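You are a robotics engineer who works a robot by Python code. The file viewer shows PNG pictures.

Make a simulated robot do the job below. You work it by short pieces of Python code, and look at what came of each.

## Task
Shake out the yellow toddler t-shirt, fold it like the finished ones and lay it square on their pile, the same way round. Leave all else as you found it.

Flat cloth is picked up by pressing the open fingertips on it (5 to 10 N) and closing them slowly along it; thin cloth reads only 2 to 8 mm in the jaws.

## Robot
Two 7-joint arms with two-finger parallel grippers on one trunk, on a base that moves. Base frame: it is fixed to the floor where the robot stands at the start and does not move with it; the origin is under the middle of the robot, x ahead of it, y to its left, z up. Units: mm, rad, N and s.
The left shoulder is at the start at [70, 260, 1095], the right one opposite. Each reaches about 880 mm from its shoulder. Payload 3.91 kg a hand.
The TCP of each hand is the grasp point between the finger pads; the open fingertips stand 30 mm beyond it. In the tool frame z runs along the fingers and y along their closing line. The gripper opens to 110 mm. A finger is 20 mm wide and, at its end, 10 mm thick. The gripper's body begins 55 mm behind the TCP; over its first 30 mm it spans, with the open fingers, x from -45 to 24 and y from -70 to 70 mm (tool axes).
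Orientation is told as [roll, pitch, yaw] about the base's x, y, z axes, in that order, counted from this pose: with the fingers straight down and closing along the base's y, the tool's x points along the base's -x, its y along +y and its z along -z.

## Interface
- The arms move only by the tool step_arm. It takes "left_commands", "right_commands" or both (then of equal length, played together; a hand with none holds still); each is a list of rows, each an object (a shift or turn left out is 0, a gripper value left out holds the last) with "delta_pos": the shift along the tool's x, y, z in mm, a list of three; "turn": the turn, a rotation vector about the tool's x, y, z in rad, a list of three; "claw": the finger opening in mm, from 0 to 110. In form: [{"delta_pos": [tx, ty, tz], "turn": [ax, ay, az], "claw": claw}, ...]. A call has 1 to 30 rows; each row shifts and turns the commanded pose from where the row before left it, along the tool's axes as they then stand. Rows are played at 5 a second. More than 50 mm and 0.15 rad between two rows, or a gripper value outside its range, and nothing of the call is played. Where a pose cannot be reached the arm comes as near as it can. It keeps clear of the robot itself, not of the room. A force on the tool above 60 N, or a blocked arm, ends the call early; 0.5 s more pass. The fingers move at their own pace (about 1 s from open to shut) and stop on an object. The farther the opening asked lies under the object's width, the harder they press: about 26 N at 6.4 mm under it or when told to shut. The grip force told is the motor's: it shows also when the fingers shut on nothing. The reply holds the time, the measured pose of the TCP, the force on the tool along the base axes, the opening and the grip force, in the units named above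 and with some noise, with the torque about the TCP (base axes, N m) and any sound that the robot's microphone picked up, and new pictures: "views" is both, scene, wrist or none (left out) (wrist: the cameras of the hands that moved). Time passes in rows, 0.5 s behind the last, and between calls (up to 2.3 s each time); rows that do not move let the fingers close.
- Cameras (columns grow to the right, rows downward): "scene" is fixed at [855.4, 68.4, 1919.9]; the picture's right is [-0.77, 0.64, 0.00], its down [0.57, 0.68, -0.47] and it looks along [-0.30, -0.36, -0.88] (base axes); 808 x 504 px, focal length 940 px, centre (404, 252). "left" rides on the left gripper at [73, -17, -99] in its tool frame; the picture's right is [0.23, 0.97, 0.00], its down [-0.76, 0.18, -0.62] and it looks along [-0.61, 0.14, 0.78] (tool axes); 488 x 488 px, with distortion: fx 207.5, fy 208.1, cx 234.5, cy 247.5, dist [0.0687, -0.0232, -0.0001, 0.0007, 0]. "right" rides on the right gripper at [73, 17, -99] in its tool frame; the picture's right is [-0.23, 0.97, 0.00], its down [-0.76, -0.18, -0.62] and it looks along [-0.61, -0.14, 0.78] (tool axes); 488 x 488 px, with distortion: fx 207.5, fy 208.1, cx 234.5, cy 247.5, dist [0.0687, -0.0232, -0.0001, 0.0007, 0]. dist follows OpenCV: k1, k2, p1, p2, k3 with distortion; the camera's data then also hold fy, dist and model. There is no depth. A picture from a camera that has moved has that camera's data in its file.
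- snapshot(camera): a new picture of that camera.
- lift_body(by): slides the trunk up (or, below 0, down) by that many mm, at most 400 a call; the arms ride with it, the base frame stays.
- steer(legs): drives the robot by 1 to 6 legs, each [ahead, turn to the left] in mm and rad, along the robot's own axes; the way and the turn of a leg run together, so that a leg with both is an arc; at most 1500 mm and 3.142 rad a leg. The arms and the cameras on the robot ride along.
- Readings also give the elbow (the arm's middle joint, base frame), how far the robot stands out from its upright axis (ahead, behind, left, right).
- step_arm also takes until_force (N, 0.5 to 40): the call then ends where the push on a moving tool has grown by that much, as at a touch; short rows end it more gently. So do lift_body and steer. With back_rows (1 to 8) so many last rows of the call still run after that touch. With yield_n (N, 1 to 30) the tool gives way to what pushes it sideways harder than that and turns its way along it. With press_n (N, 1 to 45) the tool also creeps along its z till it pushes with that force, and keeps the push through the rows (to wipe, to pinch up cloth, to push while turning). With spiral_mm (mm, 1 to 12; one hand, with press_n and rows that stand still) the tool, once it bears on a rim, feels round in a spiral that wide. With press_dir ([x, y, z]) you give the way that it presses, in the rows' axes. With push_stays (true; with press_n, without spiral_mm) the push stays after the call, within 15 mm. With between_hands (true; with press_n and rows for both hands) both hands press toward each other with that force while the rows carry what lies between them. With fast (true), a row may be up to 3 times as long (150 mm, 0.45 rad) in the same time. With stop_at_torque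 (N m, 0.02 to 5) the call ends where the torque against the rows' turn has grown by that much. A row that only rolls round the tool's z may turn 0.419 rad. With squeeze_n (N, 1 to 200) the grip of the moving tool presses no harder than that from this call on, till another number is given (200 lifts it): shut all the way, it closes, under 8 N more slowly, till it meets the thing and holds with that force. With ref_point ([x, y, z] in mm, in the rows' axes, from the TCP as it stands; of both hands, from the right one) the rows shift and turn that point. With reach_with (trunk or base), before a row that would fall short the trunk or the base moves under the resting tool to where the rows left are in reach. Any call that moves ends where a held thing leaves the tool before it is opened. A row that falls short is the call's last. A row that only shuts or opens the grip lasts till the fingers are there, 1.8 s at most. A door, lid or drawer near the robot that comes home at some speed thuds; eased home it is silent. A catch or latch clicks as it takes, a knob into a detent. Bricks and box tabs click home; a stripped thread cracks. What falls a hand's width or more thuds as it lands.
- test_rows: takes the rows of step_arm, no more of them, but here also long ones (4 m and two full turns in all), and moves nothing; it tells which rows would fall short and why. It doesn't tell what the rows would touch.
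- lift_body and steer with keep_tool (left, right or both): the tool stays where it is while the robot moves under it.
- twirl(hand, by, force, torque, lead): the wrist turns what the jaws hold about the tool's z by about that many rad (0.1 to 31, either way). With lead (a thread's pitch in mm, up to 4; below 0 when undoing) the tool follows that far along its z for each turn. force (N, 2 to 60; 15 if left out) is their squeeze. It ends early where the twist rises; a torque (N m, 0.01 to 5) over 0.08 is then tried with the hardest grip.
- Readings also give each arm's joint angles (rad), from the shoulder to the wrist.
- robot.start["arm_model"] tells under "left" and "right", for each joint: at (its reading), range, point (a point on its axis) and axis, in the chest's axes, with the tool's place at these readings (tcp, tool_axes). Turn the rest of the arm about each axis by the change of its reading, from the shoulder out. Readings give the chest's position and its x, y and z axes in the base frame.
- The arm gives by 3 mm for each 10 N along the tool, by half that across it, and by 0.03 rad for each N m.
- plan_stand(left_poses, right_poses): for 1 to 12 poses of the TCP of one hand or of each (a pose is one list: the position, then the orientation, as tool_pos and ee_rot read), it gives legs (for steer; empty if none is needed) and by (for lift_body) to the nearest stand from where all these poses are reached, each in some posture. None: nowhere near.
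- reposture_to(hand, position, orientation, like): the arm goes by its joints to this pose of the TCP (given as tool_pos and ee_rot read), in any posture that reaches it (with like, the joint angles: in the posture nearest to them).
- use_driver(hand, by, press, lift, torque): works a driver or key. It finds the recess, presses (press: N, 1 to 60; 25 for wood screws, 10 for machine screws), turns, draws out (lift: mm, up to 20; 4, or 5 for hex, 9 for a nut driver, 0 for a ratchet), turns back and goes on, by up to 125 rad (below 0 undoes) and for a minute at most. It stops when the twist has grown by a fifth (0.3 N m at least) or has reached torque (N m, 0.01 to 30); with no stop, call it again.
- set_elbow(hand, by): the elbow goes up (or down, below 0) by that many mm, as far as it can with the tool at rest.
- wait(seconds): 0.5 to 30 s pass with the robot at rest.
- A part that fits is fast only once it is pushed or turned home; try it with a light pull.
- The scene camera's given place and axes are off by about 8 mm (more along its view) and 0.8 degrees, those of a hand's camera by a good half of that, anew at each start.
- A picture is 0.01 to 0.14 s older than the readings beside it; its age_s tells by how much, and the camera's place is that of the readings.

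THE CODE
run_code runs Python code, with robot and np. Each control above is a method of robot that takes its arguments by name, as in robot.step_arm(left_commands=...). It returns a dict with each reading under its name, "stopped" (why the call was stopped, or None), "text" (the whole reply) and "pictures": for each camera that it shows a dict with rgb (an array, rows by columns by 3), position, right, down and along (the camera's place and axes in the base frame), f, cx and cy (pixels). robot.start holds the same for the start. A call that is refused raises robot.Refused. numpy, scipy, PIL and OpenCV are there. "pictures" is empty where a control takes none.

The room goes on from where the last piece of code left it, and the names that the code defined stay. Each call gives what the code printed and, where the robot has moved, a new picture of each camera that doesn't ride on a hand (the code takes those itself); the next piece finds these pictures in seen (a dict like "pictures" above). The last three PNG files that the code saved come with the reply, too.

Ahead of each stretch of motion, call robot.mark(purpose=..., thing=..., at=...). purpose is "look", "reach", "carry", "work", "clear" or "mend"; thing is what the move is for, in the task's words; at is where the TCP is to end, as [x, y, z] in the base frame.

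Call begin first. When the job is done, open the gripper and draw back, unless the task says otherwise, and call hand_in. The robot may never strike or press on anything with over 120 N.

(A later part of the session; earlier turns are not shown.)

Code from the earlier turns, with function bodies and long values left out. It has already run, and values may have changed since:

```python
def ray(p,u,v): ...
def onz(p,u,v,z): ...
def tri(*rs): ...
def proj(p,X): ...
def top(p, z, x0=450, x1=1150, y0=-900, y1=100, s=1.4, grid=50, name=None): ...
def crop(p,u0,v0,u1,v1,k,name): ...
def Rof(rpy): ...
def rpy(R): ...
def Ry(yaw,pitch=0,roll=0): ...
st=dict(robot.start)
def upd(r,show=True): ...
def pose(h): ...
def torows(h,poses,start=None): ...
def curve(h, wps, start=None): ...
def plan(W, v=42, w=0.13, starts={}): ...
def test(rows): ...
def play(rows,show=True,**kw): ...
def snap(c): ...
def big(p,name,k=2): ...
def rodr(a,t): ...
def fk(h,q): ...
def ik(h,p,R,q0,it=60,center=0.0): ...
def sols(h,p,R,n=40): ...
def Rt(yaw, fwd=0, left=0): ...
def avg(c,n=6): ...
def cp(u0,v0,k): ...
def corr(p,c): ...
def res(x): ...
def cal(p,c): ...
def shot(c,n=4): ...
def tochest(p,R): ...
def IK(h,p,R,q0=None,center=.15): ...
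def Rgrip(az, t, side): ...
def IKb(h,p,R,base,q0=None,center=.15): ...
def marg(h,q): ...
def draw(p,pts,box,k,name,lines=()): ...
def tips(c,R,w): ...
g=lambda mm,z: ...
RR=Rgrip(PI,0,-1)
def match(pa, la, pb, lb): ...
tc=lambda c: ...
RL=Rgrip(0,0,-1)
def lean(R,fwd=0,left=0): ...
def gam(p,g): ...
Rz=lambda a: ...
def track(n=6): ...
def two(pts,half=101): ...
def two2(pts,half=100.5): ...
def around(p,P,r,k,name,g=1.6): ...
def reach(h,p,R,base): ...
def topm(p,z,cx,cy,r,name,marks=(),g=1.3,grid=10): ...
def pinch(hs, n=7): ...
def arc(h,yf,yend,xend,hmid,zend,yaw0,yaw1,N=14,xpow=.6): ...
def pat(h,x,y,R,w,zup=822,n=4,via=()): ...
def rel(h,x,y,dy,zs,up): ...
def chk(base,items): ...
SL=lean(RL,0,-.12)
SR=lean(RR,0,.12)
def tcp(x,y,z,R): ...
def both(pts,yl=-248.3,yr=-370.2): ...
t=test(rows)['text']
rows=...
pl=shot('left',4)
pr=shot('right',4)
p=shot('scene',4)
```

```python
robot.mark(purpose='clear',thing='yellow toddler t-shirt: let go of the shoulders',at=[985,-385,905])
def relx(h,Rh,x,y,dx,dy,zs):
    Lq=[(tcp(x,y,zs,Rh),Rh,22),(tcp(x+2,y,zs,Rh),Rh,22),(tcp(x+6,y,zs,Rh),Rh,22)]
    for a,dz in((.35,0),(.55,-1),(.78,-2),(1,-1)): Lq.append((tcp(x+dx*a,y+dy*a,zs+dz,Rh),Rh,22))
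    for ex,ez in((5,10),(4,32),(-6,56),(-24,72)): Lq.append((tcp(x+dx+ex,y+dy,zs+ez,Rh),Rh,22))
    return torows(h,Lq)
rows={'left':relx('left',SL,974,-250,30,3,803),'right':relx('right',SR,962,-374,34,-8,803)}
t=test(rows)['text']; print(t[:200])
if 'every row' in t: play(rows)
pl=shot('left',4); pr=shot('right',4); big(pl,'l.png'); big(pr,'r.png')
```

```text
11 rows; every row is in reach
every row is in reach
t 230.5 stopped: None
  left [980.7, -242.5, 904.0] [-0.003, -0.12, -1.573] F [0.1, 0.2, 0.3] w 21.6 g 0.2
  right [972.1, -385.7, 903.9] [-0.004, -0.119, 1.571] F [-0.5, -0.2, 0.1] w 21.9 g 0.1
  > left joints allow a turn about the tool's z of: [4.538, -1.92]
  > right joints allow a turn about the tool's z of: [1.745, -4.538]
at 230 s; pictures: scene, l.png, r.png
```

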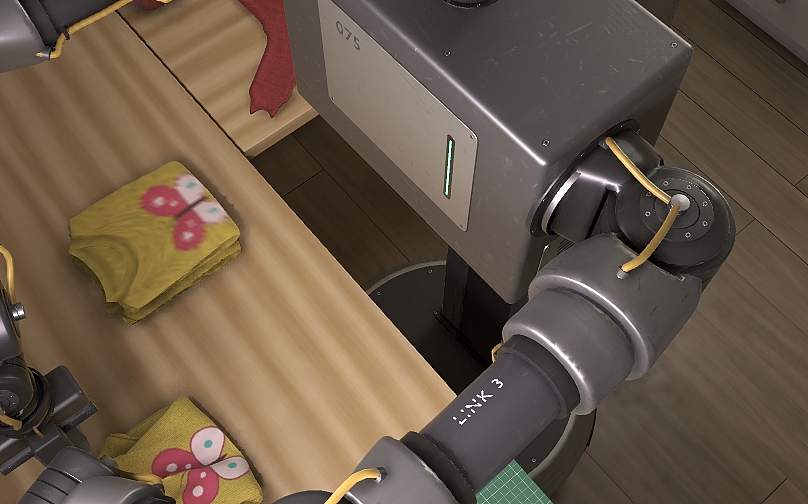

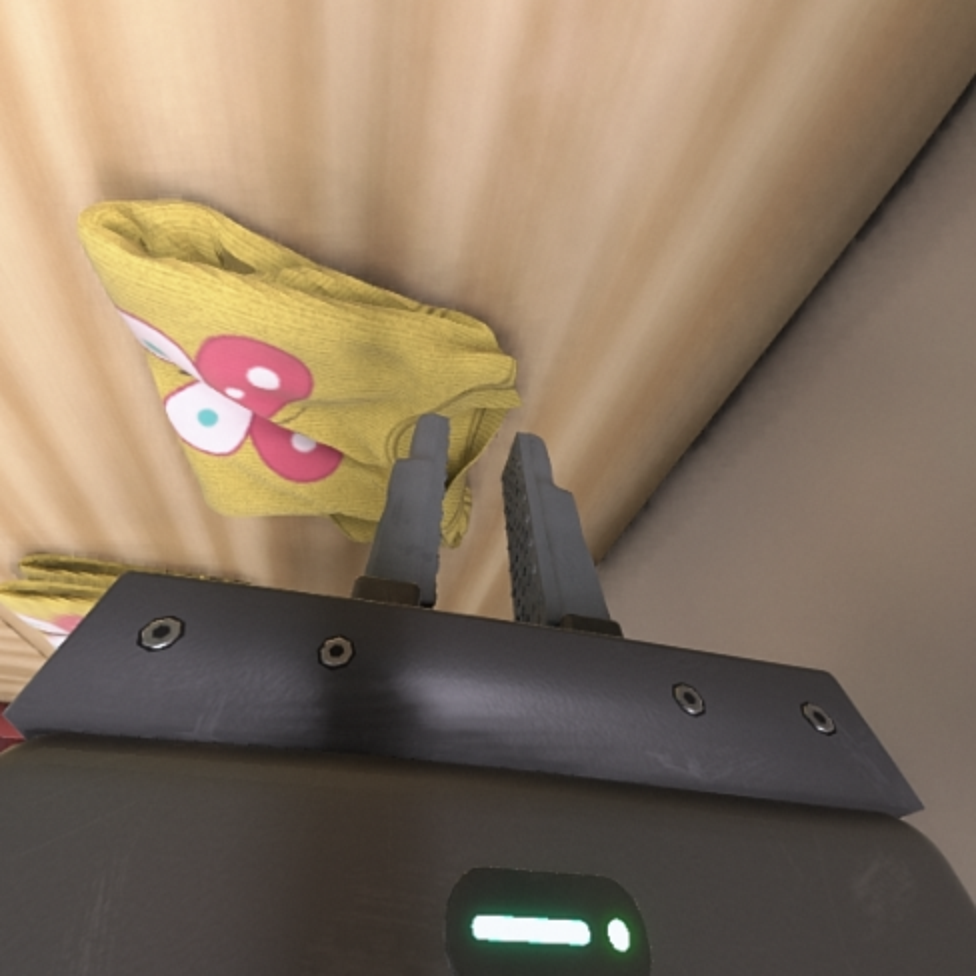

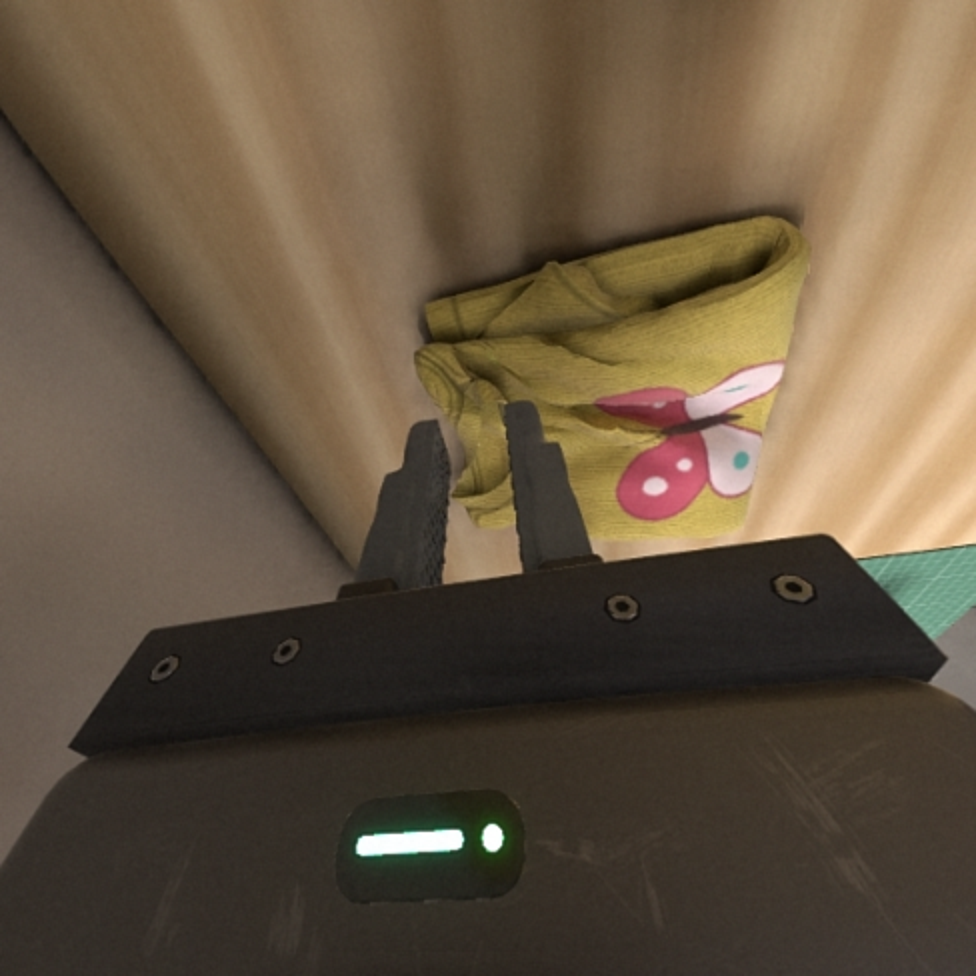

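```python
p=shot('scene',4)
def P2(ul,ur): 
    X,e=tri(ray(pl,ul[0]/2-.25,ul[1]/2-.25),ray(pr,ur[0]/2-.25,ur[1]/2-.25)); return X.round(1),np.round(e[0],1)
print('left wing spot',P2((264,377),(654,486)))
print('left small spot',P2((234,393),(684,465)))
print('left teal',P2((152,343),(741,461)))
print('right teal',P2((207,417),(736,389)))
print('right spot',P2((302,443),(655,406)))
topm(pl,808,920,-300,120,'a.png',grid=20)
topm(pr,808,920,-320,120,'b.png',grid=20)
top(gam(p,1.3),808,x0=780,x1=1030,y0=-440,y1=-190,s=3.6,grid=20,name='c.png')
```

```text
left wing spot (array([ 885.7, -277.6,  816.7]), np.float64(0.7))
left small spot (array([ 870.6, -290.4,  816.4]), np.float64(0.9))
left teal (array([ 835.4, -277.7,  808.8]), np.float64(1.2))
right teal (array([ 844.2, -323.2,  800.1]), np.float64(0.8))
right spot (array([ 890.4, -327. ,  804. ]), np.float64(4.0))
at 230 s; pictures: a.png, b.png, c.png
```

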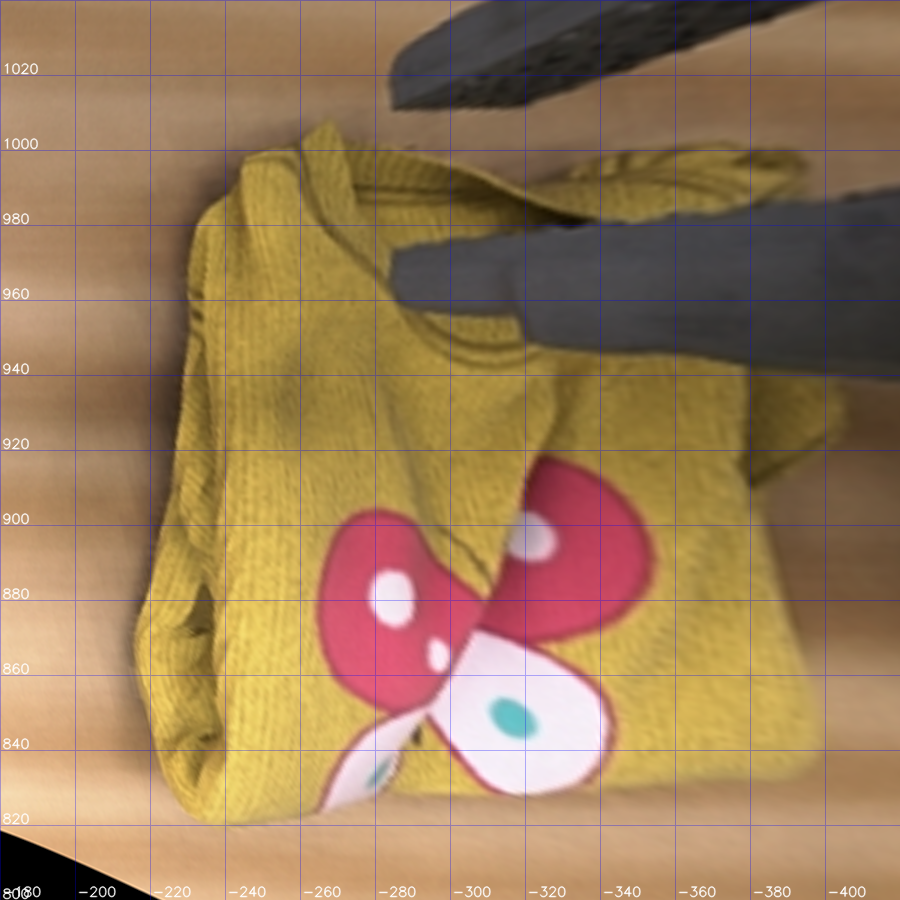

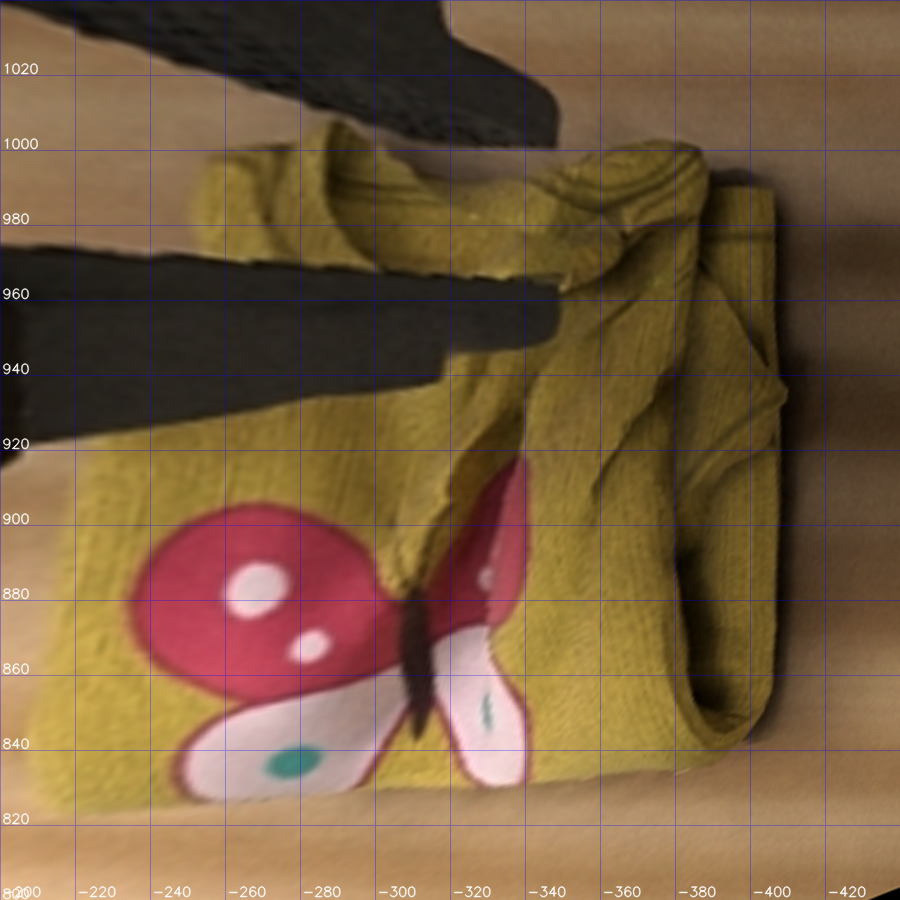

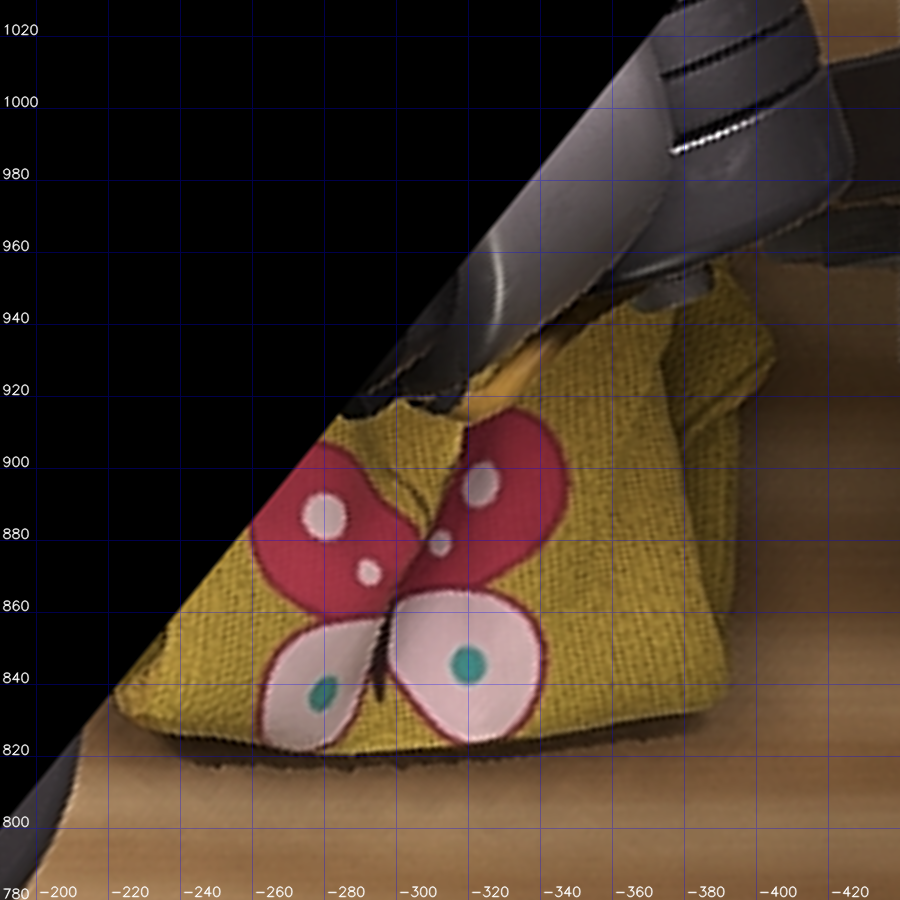

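```python
OL=lambda t: lean(RL,t,-.12); OR=lambda t: lean(RR,t,.12)
def marg(h,q):
    rg=np.array(robot.start['arm_model'][h]['range']); return np.minimum(q-rg[:,0],rg[:,1]-q)
def chk2(base,pts,yl=-545,yr=-672,dxr=6):
    out=[]
    for h,O,y,dx in(('left',OL,yl,0),('right',OR,yr,dxr)):
        q=None;s=''
        for x,z,t in pts:
            q,ok=IKb(h,tcp(x+dx,y,z,O(t)),O(t),base,q0=q); m=marg(h,q)
            s+=f" {'ok' if ok else 'NO'}(j{m.argmin()+1} {m.min():.2f} e{q[3]:.1f})"
        out.append(h[0]+s)
    print(base); print('   ',out[0]); print('   ',out[1])
chk2((405,-335,.018,1235),[(840,790,.2),(860,900,.3),(850,1010,.4)],-245,-372,10)
for base in [(405,-335,-.62,1235),(405,-335,-.75,1235),(350,-335,-.6,1235),(350,-335,-.7,1235),(310,-335,-.6,1235),(310,-335,-.7,1235),(330,-310,-.7,1235)]:
    chk2(base,[(810,1020,.4),(760,950,.45),(710,880,.5),(668,828,.5),(630,860,.5)])
```

```text
(405, -335, 0.018, 1235)
    l ok(j5 0.33 e2.0) ok(j5 0.32 e2.2) ok(j4 0.16 e2.4)
    r ok(j5 0.32 e1.9) ok(j5 0.32 e2.1) ok(j4 0.26 e2.3)
(405, -335, -0.62, 1235)
    l ok(j7 0.22 e2.2) NO(j7 0.03 e2.2) NO(j7 0.03 e2.0) NO(j7 0.03 e2.0) NO(j7 0.03 e2.0)
    r ok(j5 0.42 e1.9) ok(j4 0.38 e2.1) ok(j4 0.27 e2.2) ok(j4 0.25 e2.3) ok(j4 0.08 e2.4)
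(405, -335, -0.75, 1235)
    l ok(j7 0.08 e2.3) NO(j7 0.03 e2.2) NO(j7 0.03 e2.0) NO(j7 0.03 e1.9) NO(j7 0.03 e1.9)
    r ok(j5 0.44 e1.8) ok(j5 0.45 e2.0) ok(j4 0.40 e2.1) ok(j4 0.36 e2.2) ok(j4 0.18 e2.3)
(350, -335, -0.6, 1235)
    l ok(j5 0.25 e2.1) ok(j7 0.18 e2.1) NO(j7 0.03 e2.0) NO(j7 0.03 e1.9) NO(j7 0.03 e2.0)
    r ok(j5 0.42 e1.7) ok(j5 0.43 e1.9) ok(j4 0.44 e2.1) ok(j4 0.40 e2.1) ok(j4 0.22 e2.3)
(350, -335, -0.7, 1235)
    l ok(j5 0.25 e2.2) ok(j7 0.05 e2.2) NO(j7 0.03 e2.1) NO(j7 0.03 e1.9) NO(j7 0.03 e2.0)
    r ok(j5 0.44 e1.6) ok(j5 0.45 e1.8) ok(j5 0.47 e2.0) ok(j4 0.49 e2.0) ok(j4 0.30 e2.2)
(310, -335, -0.6, 1235)
    l ok(j5 0.25 e2.0) ok(j5 0.21 e2.1) ok(j7 0.10 e2.0) NO(j7 0.03 e1.9) NO(j7 0.03 e2.0)
    r ok(j5 0.42 e1.5) ok(j5 0.44 e1.8) ok(j5 0.47 e1.9) ok(j5 0.50 e2.0) ok(j4 0.34 e2.2)
(310, -335, -0.7, 1235)
    l ok(j5 0.23 e2.1) ok(j5 0.21 e2.2) NO(j7 0.03 e2.1) NO(j7 0.03 e2.0) NO(j7 0.03 e2.0)
    r ok(j5 0.43 e1.4) ok(j5 0.45 e1.7) ok(j5 0.48 e1.8) ok(j5 0.50 e1.9) ok(j4 0.43 e2.1)
(330, -310, -0.7, 1235)
    l ok(j5 0.24 e2.1) ok(j7 0.20 e2.1) NO(j7 0.03 e2.0) NO(j7 0.03 e1.9) NO(j7 0.03 e1.9)
    r ok(j5 0.43 e1.5) ok(j5 0.45 e1.7) ok(j5 0.49 e1.9) ok(j5 0.51 e1.9) ok(j4 0.40 e2.1)
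at 230 s; pictures: none, as the robot has not moved
```

```python
def score(base,dyaw,t1,lat=.12):
    worst=9;who=''
    for h,Rb,sg,y,dx in(('left',Rz(dyaw)@RL,-1,-545,0),('right',RR,1,-672,6)):
        q=None
        for x,z,t in [(800,1015,.3),(720,890,(t1+.3)/2),(668,828,t1),(635,870,t1)]:
            R=lean(Rb,t,sg*lat); q,ok=IKb(h,tcp(x+dx,y,z,R),R,base,q0=q); m=marg(h,q); v=m.min() if ok else -1
            if v<worst: worst=v; who=f'{h[0]} x{x} j{m.argmin()+1}'
            if not ok: return worst,who
    return worst,who
res=[]
for bx in (405,350,300,250,200):
    for hd in (-.35,-.45,-.55,-.65):
        for dyaw in (0,-.3):
            for t1 in (.3,.5):
                s,w=score((bx,-340,hd,1235),dyaw,t1); res.append((round(s,2),bx,hd,dyaw,t1,w))
for r_ in sorted(res,reverse=True)[:30]: print(r_)
```

```text
(np.float64(0.24), 200, -0.45, -0.3, 0.3, 'l x635 j5')
(np.float64(0.24), 200, -0.55, -0.3, 0.3, 'l x635 j5')
(np.float64(0.23), 200, -0.45, 0, 0.3, 'l x635 j5')
(np.float64(0.23), 200, -0.55, 0, 0.3, 'l x635 j5')
(np.float64(0.22), 250, -0.55, -0.3, 0.3, 'l x668 j5')
(np.float64(0.22), 250, -0.65, -0.3, 0.3, 'l x668 j5')
(np.float64(0.22), 200, -0.35, 0, 0.3, 'l x635 j2')
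(np.float64(0.22), 200, -0.35, -0.3, 0.3, 'l x635 j2')
(np.float64(0.2), 250, -0.45, 0, 0.3, 'l x668 j5')
(np.float64(0.2), 250, -0.45, -0.3, 0.3, 'l x635 j2')
(np.float64(0.2), 250, -0.55, 0, 0.3, 'l x668 j5')
(np.float64(0.2), 250, -0.65, 0, 0.3, 'l x668 j5')
(np.float64(0.19), 300, -0.65, -0.3, 0.3, 'l x668 j5')
(np.float64(0.15), 200, -0.55, -0.3, 0.5, 'l x635 j5')
(np.float64(0.14), 300, -0.55, 0, 0.3, 'l x635 j2')
(np.float64(0.14), 300, -0.55, -0.3, 0.3, 'l x635 j2')
(np.float64(0.14), 200, -0.45, -0.3, 0.5, 'l x635 j5')
(np.float64(0.13), 250, -0.35, 0, 0.3, 'l x635 j2')
(np.float64(0.13), 250, -0.35, -0.3, 0.3, 'l x635 j2')
(np.float64(0.13), 200, -0.45, 0, 0.5, 'l x635 j5')
(np.float64(0.13), 200, -0.55, 0, 0.5, 'l x668 j5')
(np.float64(0.11), 250, -0.65, -0.3, 0.5, 'l x668 j5')
(np.float64(0.09), 300, -0.45, 0, 0.3, 'l x635 j2')
(np.float64(0.09), 200, -0.35, 0, 0.5, 'l x635 j2')
(np.float64(0.08), 300, -0.45, -0.3, 0.3, 'l x635 j2')
(np.float64(0.08), 250, -0.55, 0, 0.5, 'l x635 j2')
(np.float64(0.08), 200, -0.35, -0.3, 0.5, 'l x635 j2')
(np.float64(0.07), 250, -0.55, -0.3, 0.5, 'l x635 j2')
(np.float64(0.05), 350, -0.65, -0.3, 0.3, 'l x635 j2')
(np.float64(0.05), 200, -0.65, 0, 0.5, 'r x800 j2')
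at 230 s; pictures: none, as the robot has not moved
```

```python
chk2((245,-338,.018,1235),[(829,790,.2),(880,900,.25),(890,1010,.3)],-245,-372,10)
chk2((245,-338,-.52,1235),[(810,1020,.35),(760,950,.4),(710,880,.45),(668,828,.45),(635,860,.45)])
robot.mark(purpose='reach',thing='yellow toddler t-shirt: the corners of its fold',at=[833,-376,820])
r=upd(robot.steer(legs=[[-160,0]])); print(st['robot x, y, heading'])
pl=shot('left',4); pr=shot('right',4); p=shot('scene',4)
topm(pl,800,900,-300,120,'a.png',grid=20)
topm(pr,800,900,-320,120,'b.png',grid=20)
```

```text
(245, -338, 0.018, 1235)
    l ok(j5 0.38 e1.4) ok(j5 0.34 e1.4) ok(j5 0.33 e1.4)
    r ok(j5 0.37 e1.3) ok(j5 0.33 e1.2) ok(j5 0.32 e1.3)
(245, -338, -0.52, 1235)
    l ok(j5 0.26 e1.7) ok(j5 0.24 e1.8) ok(j5 0.18 e1.9) ok(j5 0.13 e1.8) ok(j5 0.12 e1.9)
    r ok(j5 0.39 e1.2) ok(j5 0.42 e1.5) ok(j5 0.46 e1.7) ok(j5 0.48 e1.8) ok(j5 0.44 e2.0)
t 232.0 stopped: None
  left [822.7, -247.5, 903.9] [-0.005, -0.122, -1.576] F [0.0, 0.1, 0.1] w 21.6 g 0.1
  right [813.9, -390.4, 903.6] [-0.002, -0.119, 1.569] F [-0.3, 0.1, -0.2] w 21.9 g 0.0
[244.8, -338.8, 0.024]
at 232 s; pictures: scene, a.png, b.png
```

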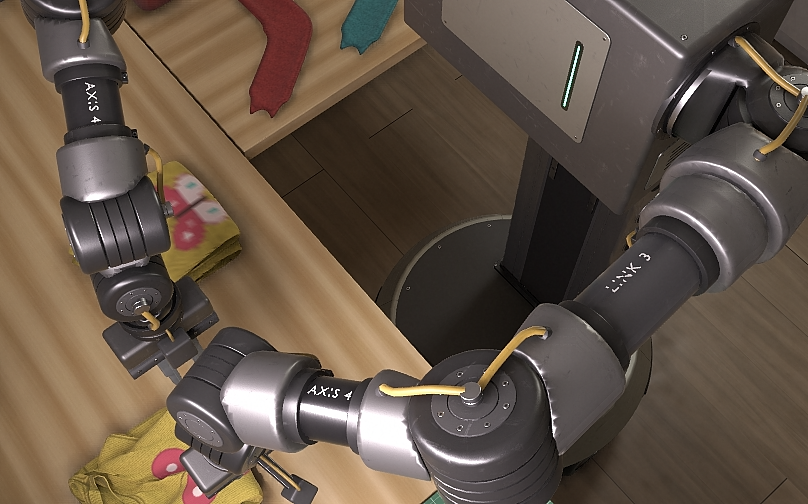

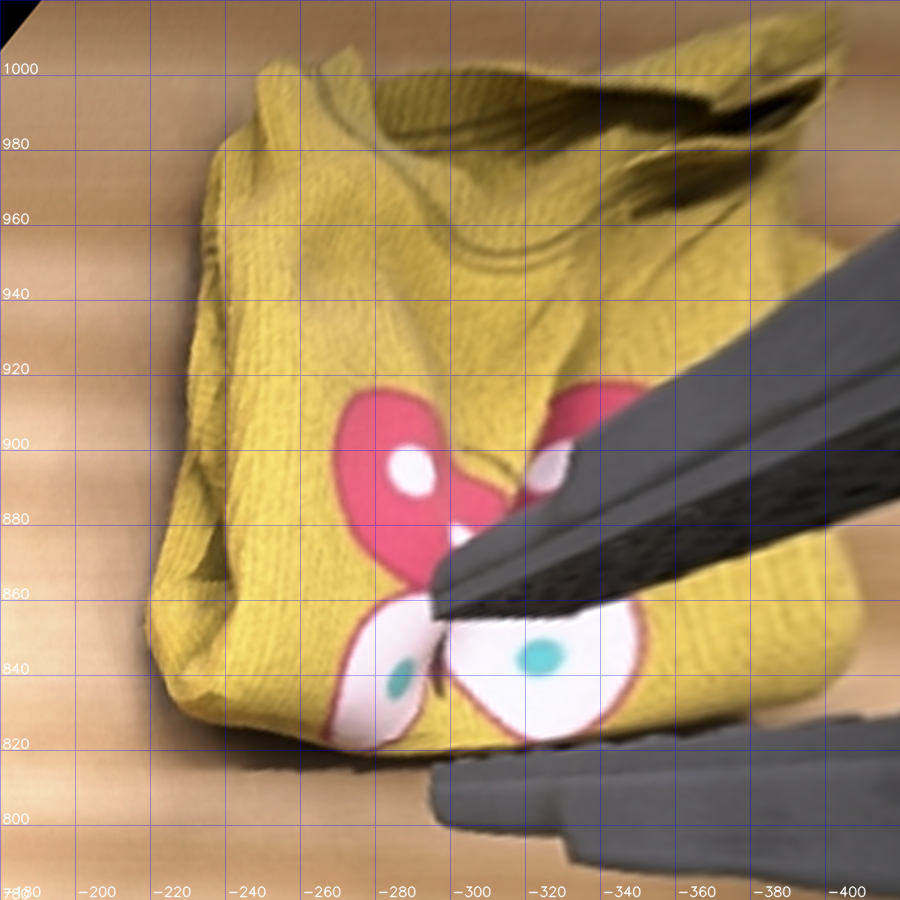

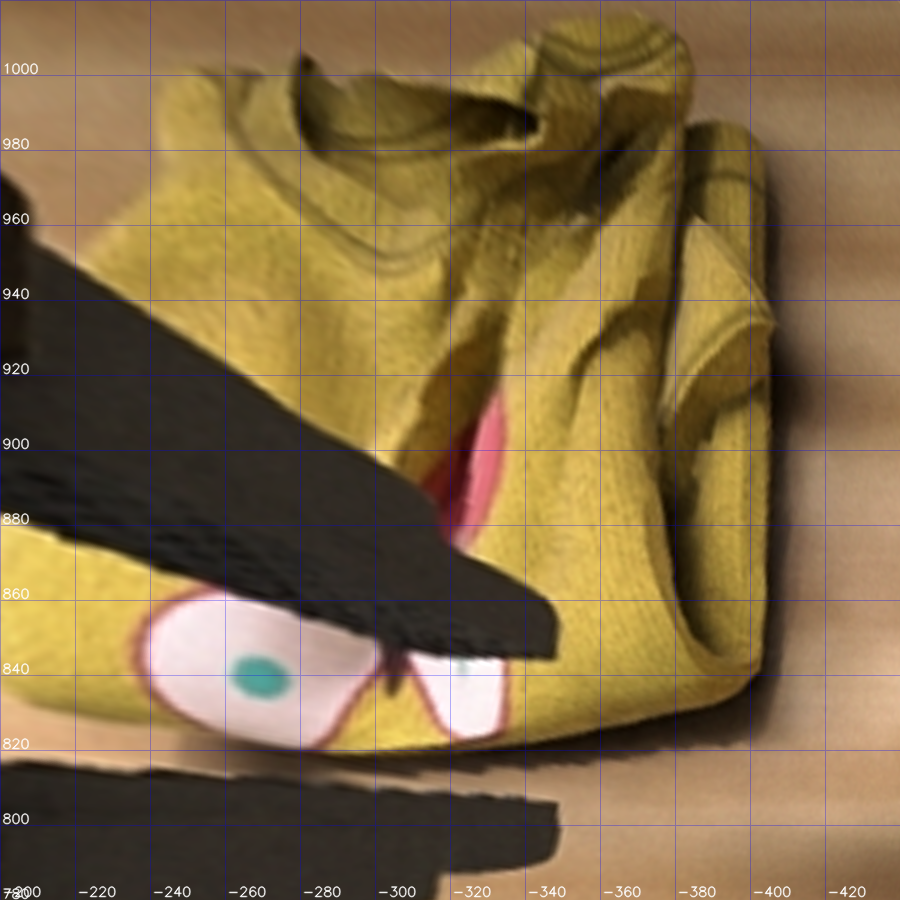

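```python
crop(gam(p,1.4),55,385,235,504,6,'c.png')
u,v=proj(pr,np.array([960,-340,810.])); print(u,v); crop(gam(pr,1.3),int(u)-70,int(v)-70,int(u)+70,int(v)+70,7,'b.png')
u,v=proj(pl,np.array([960,-320,810.])); print(u,v); crop(gam(pl,1.0),int(u)-70,int(v)-70,int(u)+70,int(v)+70,7,'a.png')
```

```text
124.68241996395905 238.6089652864281
335.6488506160524 252.88543115040076
at 232 s; pictures: c.png, b.png, a.png
```

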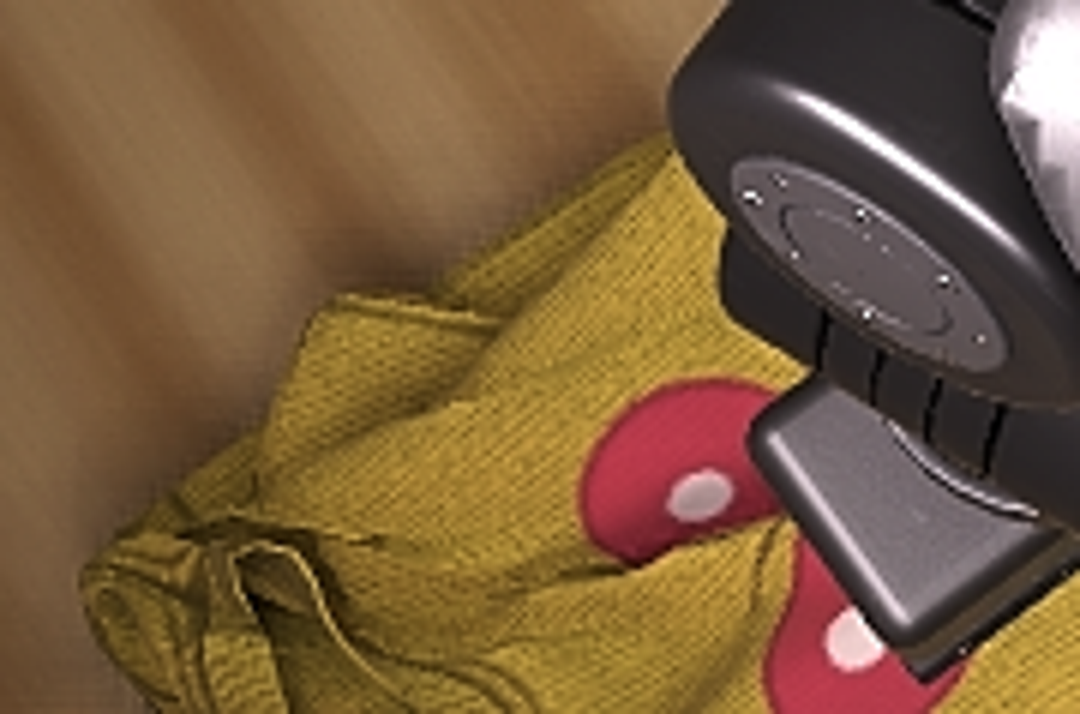

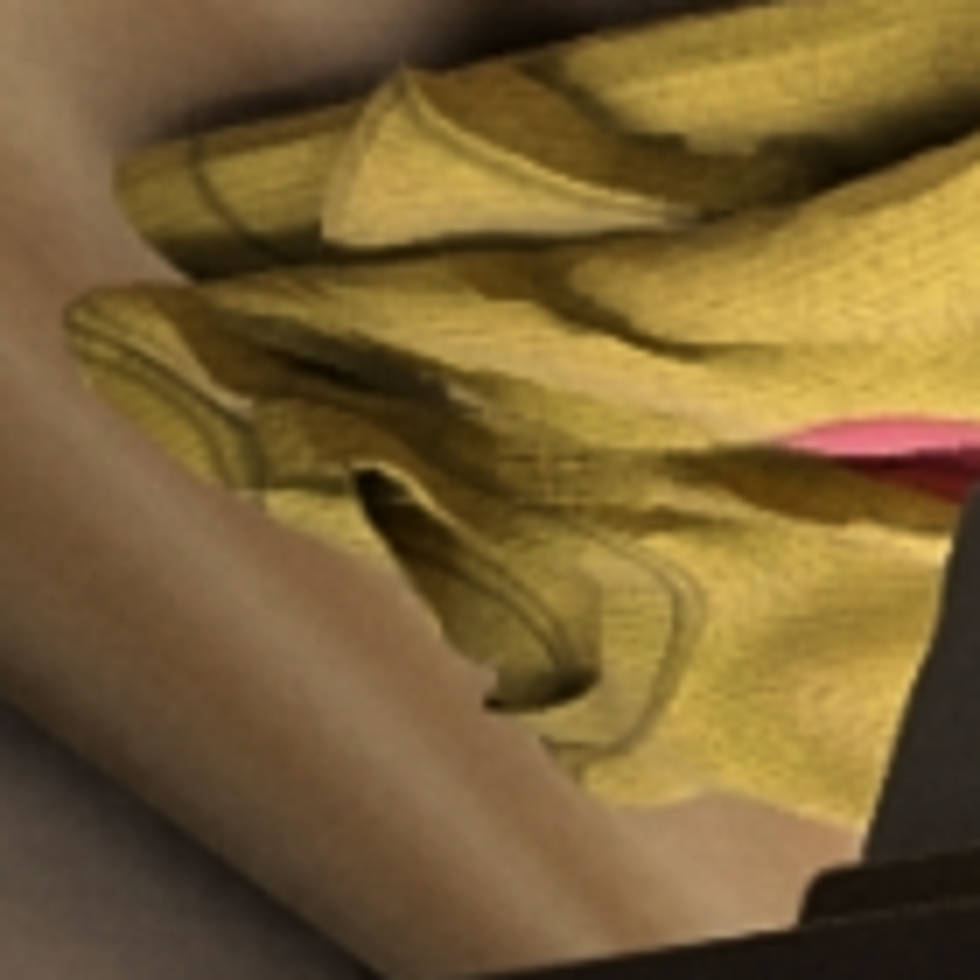

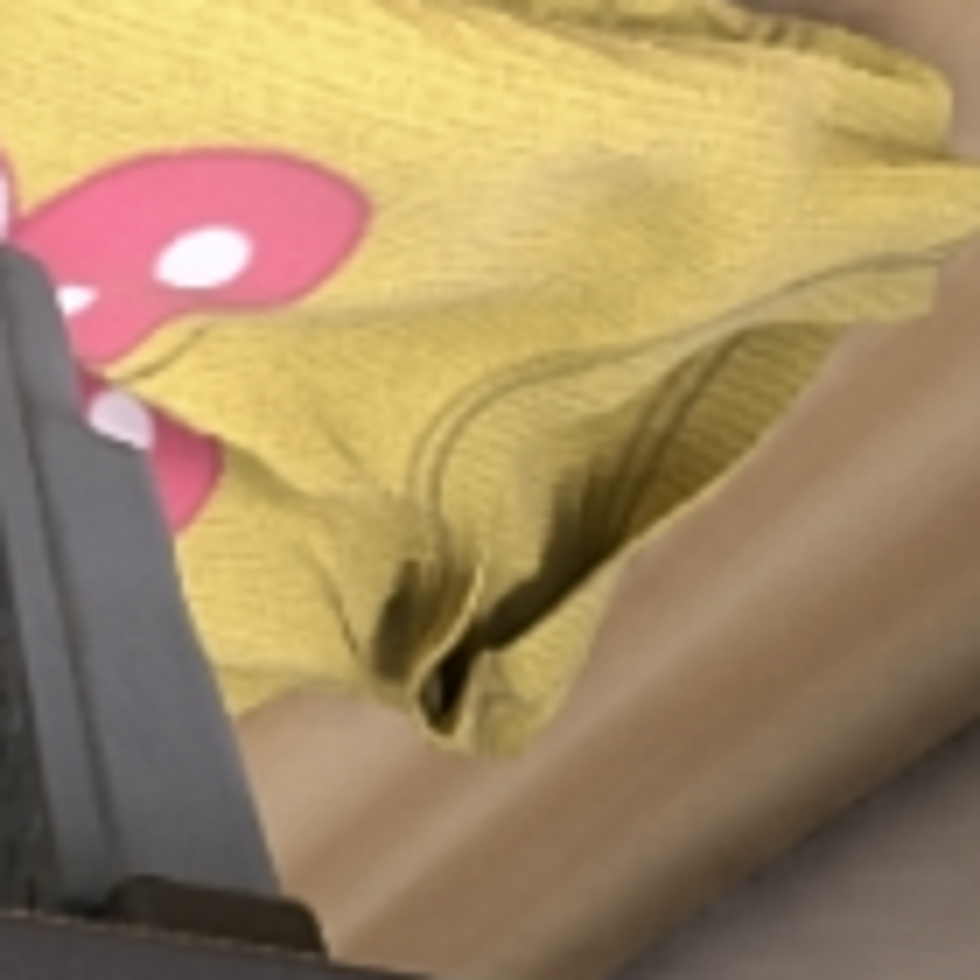

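```python
rows=plan({'left':[(tcp(826,-247,835,OL(.15)),OL(.15),36),(tcp(831,-246,799,OL(.2)),OL(.2),36)],'right':[(tcp(828,-379,835,OR(.15)),OR(.15),36),(tcp(835,-377,799,OR(.2)),OR(.2),36)]},v=18)
t=test(rows)['text']; print(t[:100])
if 'every row' in t: play(rows)
pl=shot('left',4); pr=shot('right',4); big(pl,'l.png'); big(pr,'r.png')
```

```text
5 rows; every row is in reach
every row is in reach
t 233.6 stopped: None
  left [824.4, -242.7, 828.5] [0.203, -0.122, -1.585] F [-0.1, 0.1, 0.8] w 35.6 g 0.0
  right [828.5, -380.5, 829.2] [-0.197, -0.119, 1.587] F [-1.7, -0.3, -0.4] w 35.9 g 0.0
  > left joints allow a turn about the tool's z of: [4.538, -2.094]
  > right joints allow a turn about the tool's z of: [2.094, -4.538]
at 234 s; pictures: scene, l.png, r.png
```

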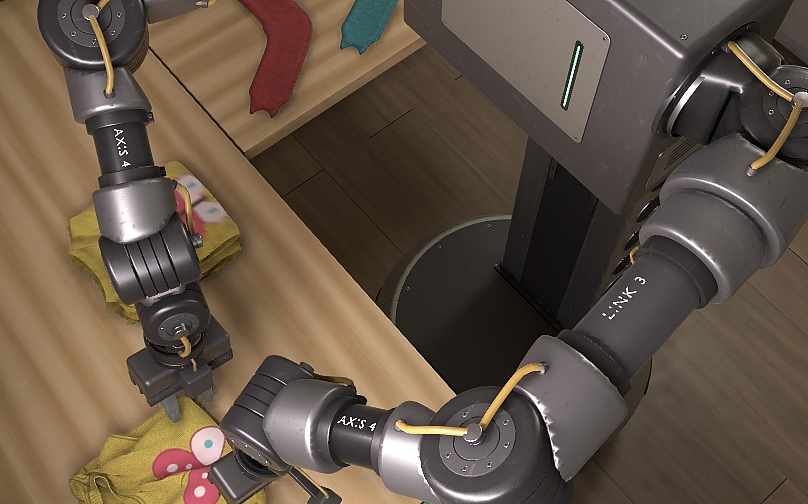

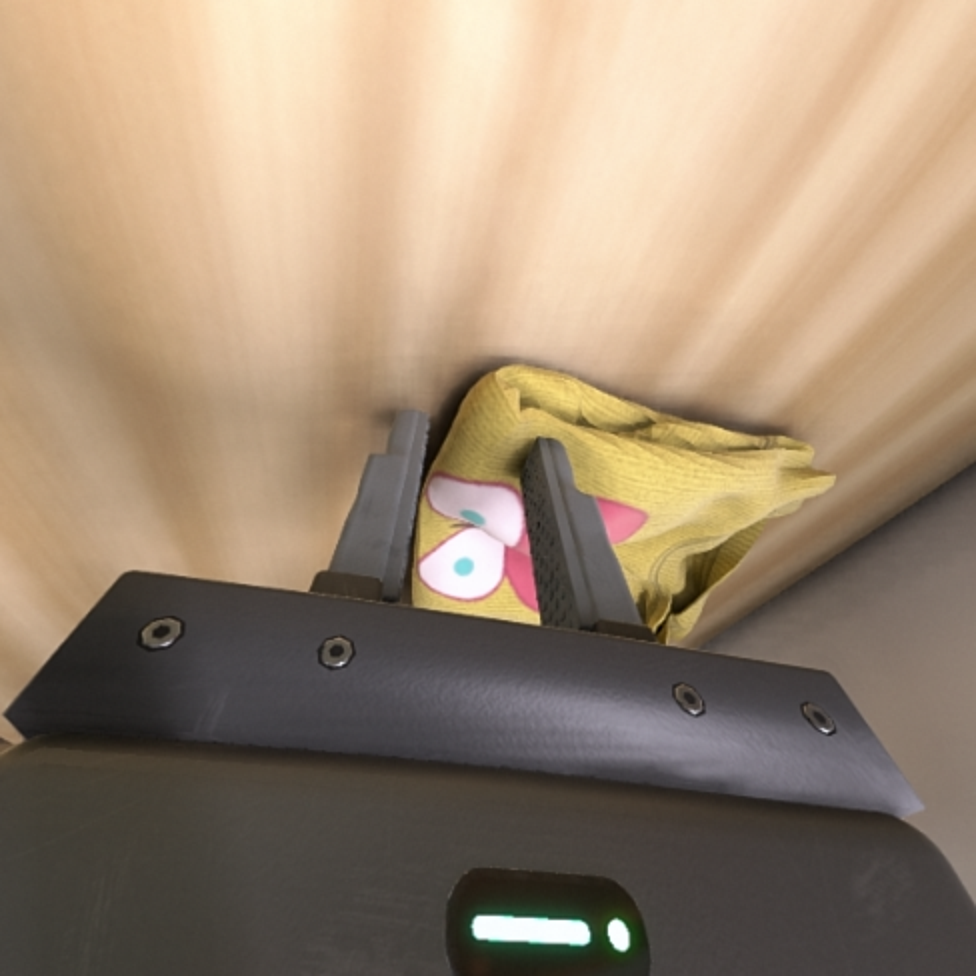

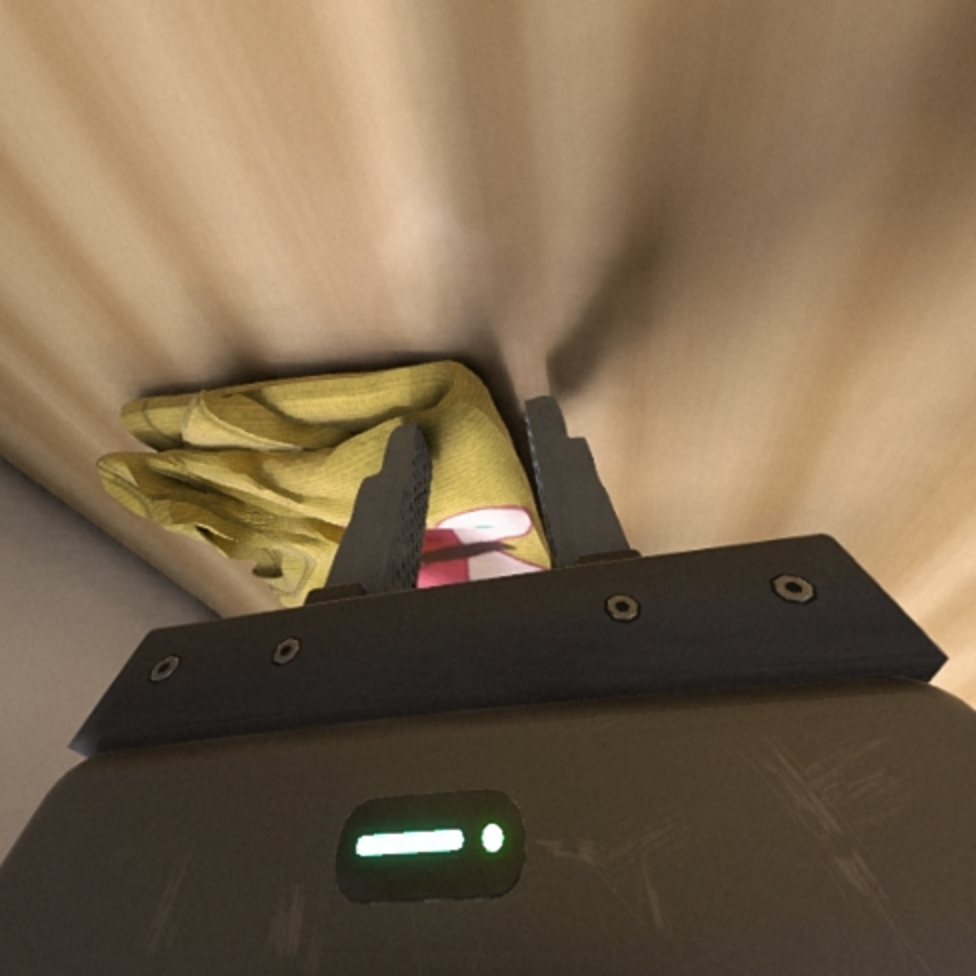

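```python
r=pinch({'left':(36,11),'right':(36,-11)},n=7)
def tip(h): c,R=pose(h); return c+30*R[:,2]
print(tip('left'),tip('right'))
pl=shot('left',4); pr=shot('right',4); big(pl,'l.png'); big(pr,'r.png')
```

```text
t 236.6 stopped: None
  left [836.0, -244.2, 820.3] [0.209, -0.119, -1.587] F [-1.6, -0.8, 6.9] w 7.3 g 14.8
  right [841.4, -377.9, 817.6] [-0.201, -0.119, 1.586] F [-3.3, 0.5, 7.3] w 8.1 g 12.5
  > left joints allow a turn about the tool's z of: [4.363, -2.269]
  > right joints allow a turn about the tool's z of: [2.269, -4.538]
[ 842.17 -247.78  791.16] [ 847.34 -374.32  788.41]
at 240 s; pictures: scene, l.png, r.png
```

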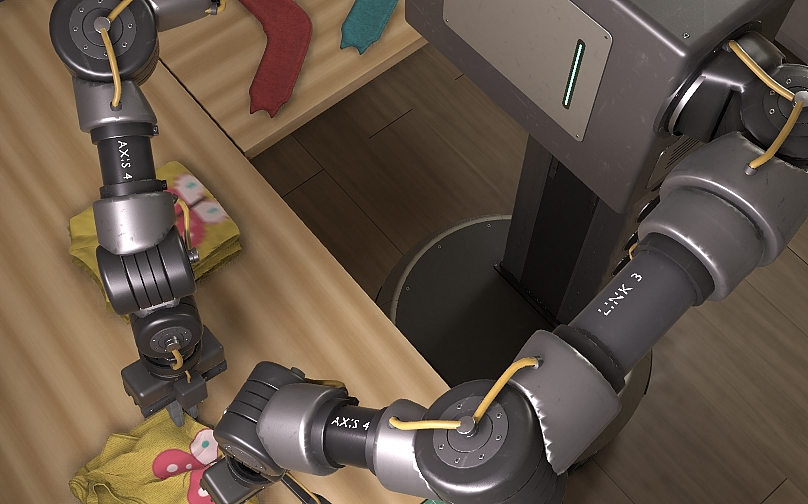

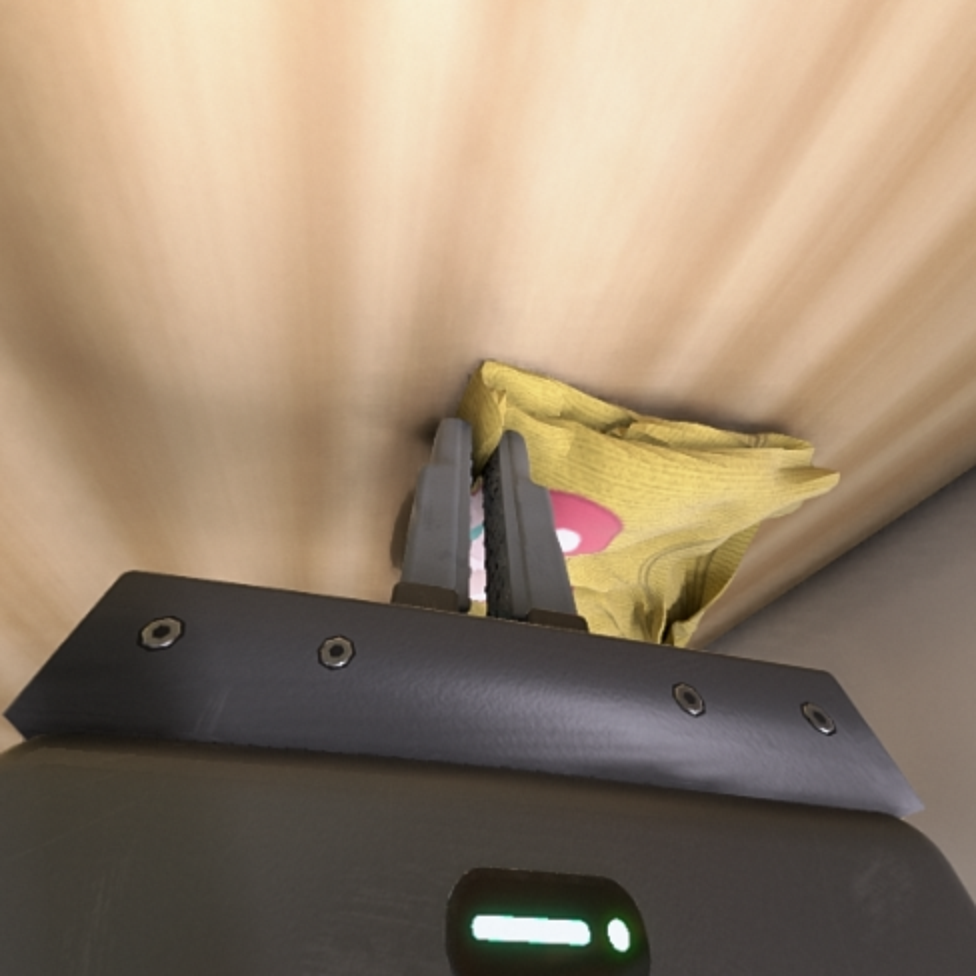

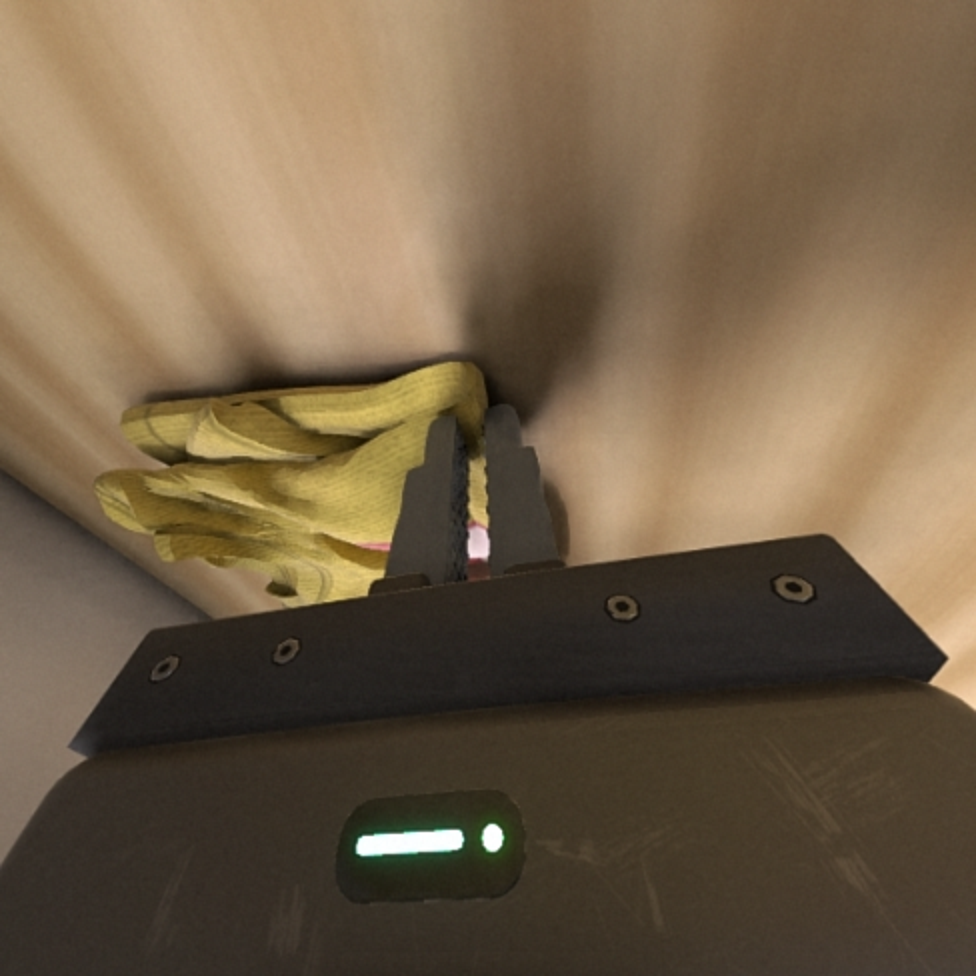

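```python
robot.mark(purpose='carry',thing='yellow toddler t-shirt: onto the pile',at=[660,-675,855])
def pair(pts):
    # pts: centre x, y, tip z, forward lean, half distance, skew
    return {'left':[(tcp(x-k,y+hf,z,OL(t)),OL(t),0) for x,y,z,t,hf,k in pts],'right':[(tcp(x+k,y-hf,z,OR(t)),OR(t),0) for x,y,z,t,hf,k in pts]}
rows=plan(pair([(850,-311,830,.25,64.5,2.5),(868,-311,900,.3,66,2.5),(878,-311,965,.35,66.5,2.5),(875,-311,1022,.38,66.5,2.5)]),v=22)
t=test(rows)['text']; print(t[:100])
if 'every row' in t: play(rows)
pl=shot('left',4); pr=shot('right',4); big(pl,'l.png'); big(pr,'r.png')
```

```text
11 rows; every row is in reach
every row is in reach
t 243.3 stopped: None
  left [864.9, -241.1, 1047.6] [0.372, -0.115, -1.59] F [-0.3, -0.7, -0.1] w 6.5 g 13.0
  right [867.2, -382.0, 1046.0] [-0.379, -0.115, 1.586] F [-1.9, 0.5, -1.7] w 6.5 g 8.3
  > left joints allow a turn about the tool's z of: [4.538, -1.745]
  > right joints allow a turn about the tool's z of: [1.571, -4.712]
at 245 s; pictures: scene, l.png, r.png
```

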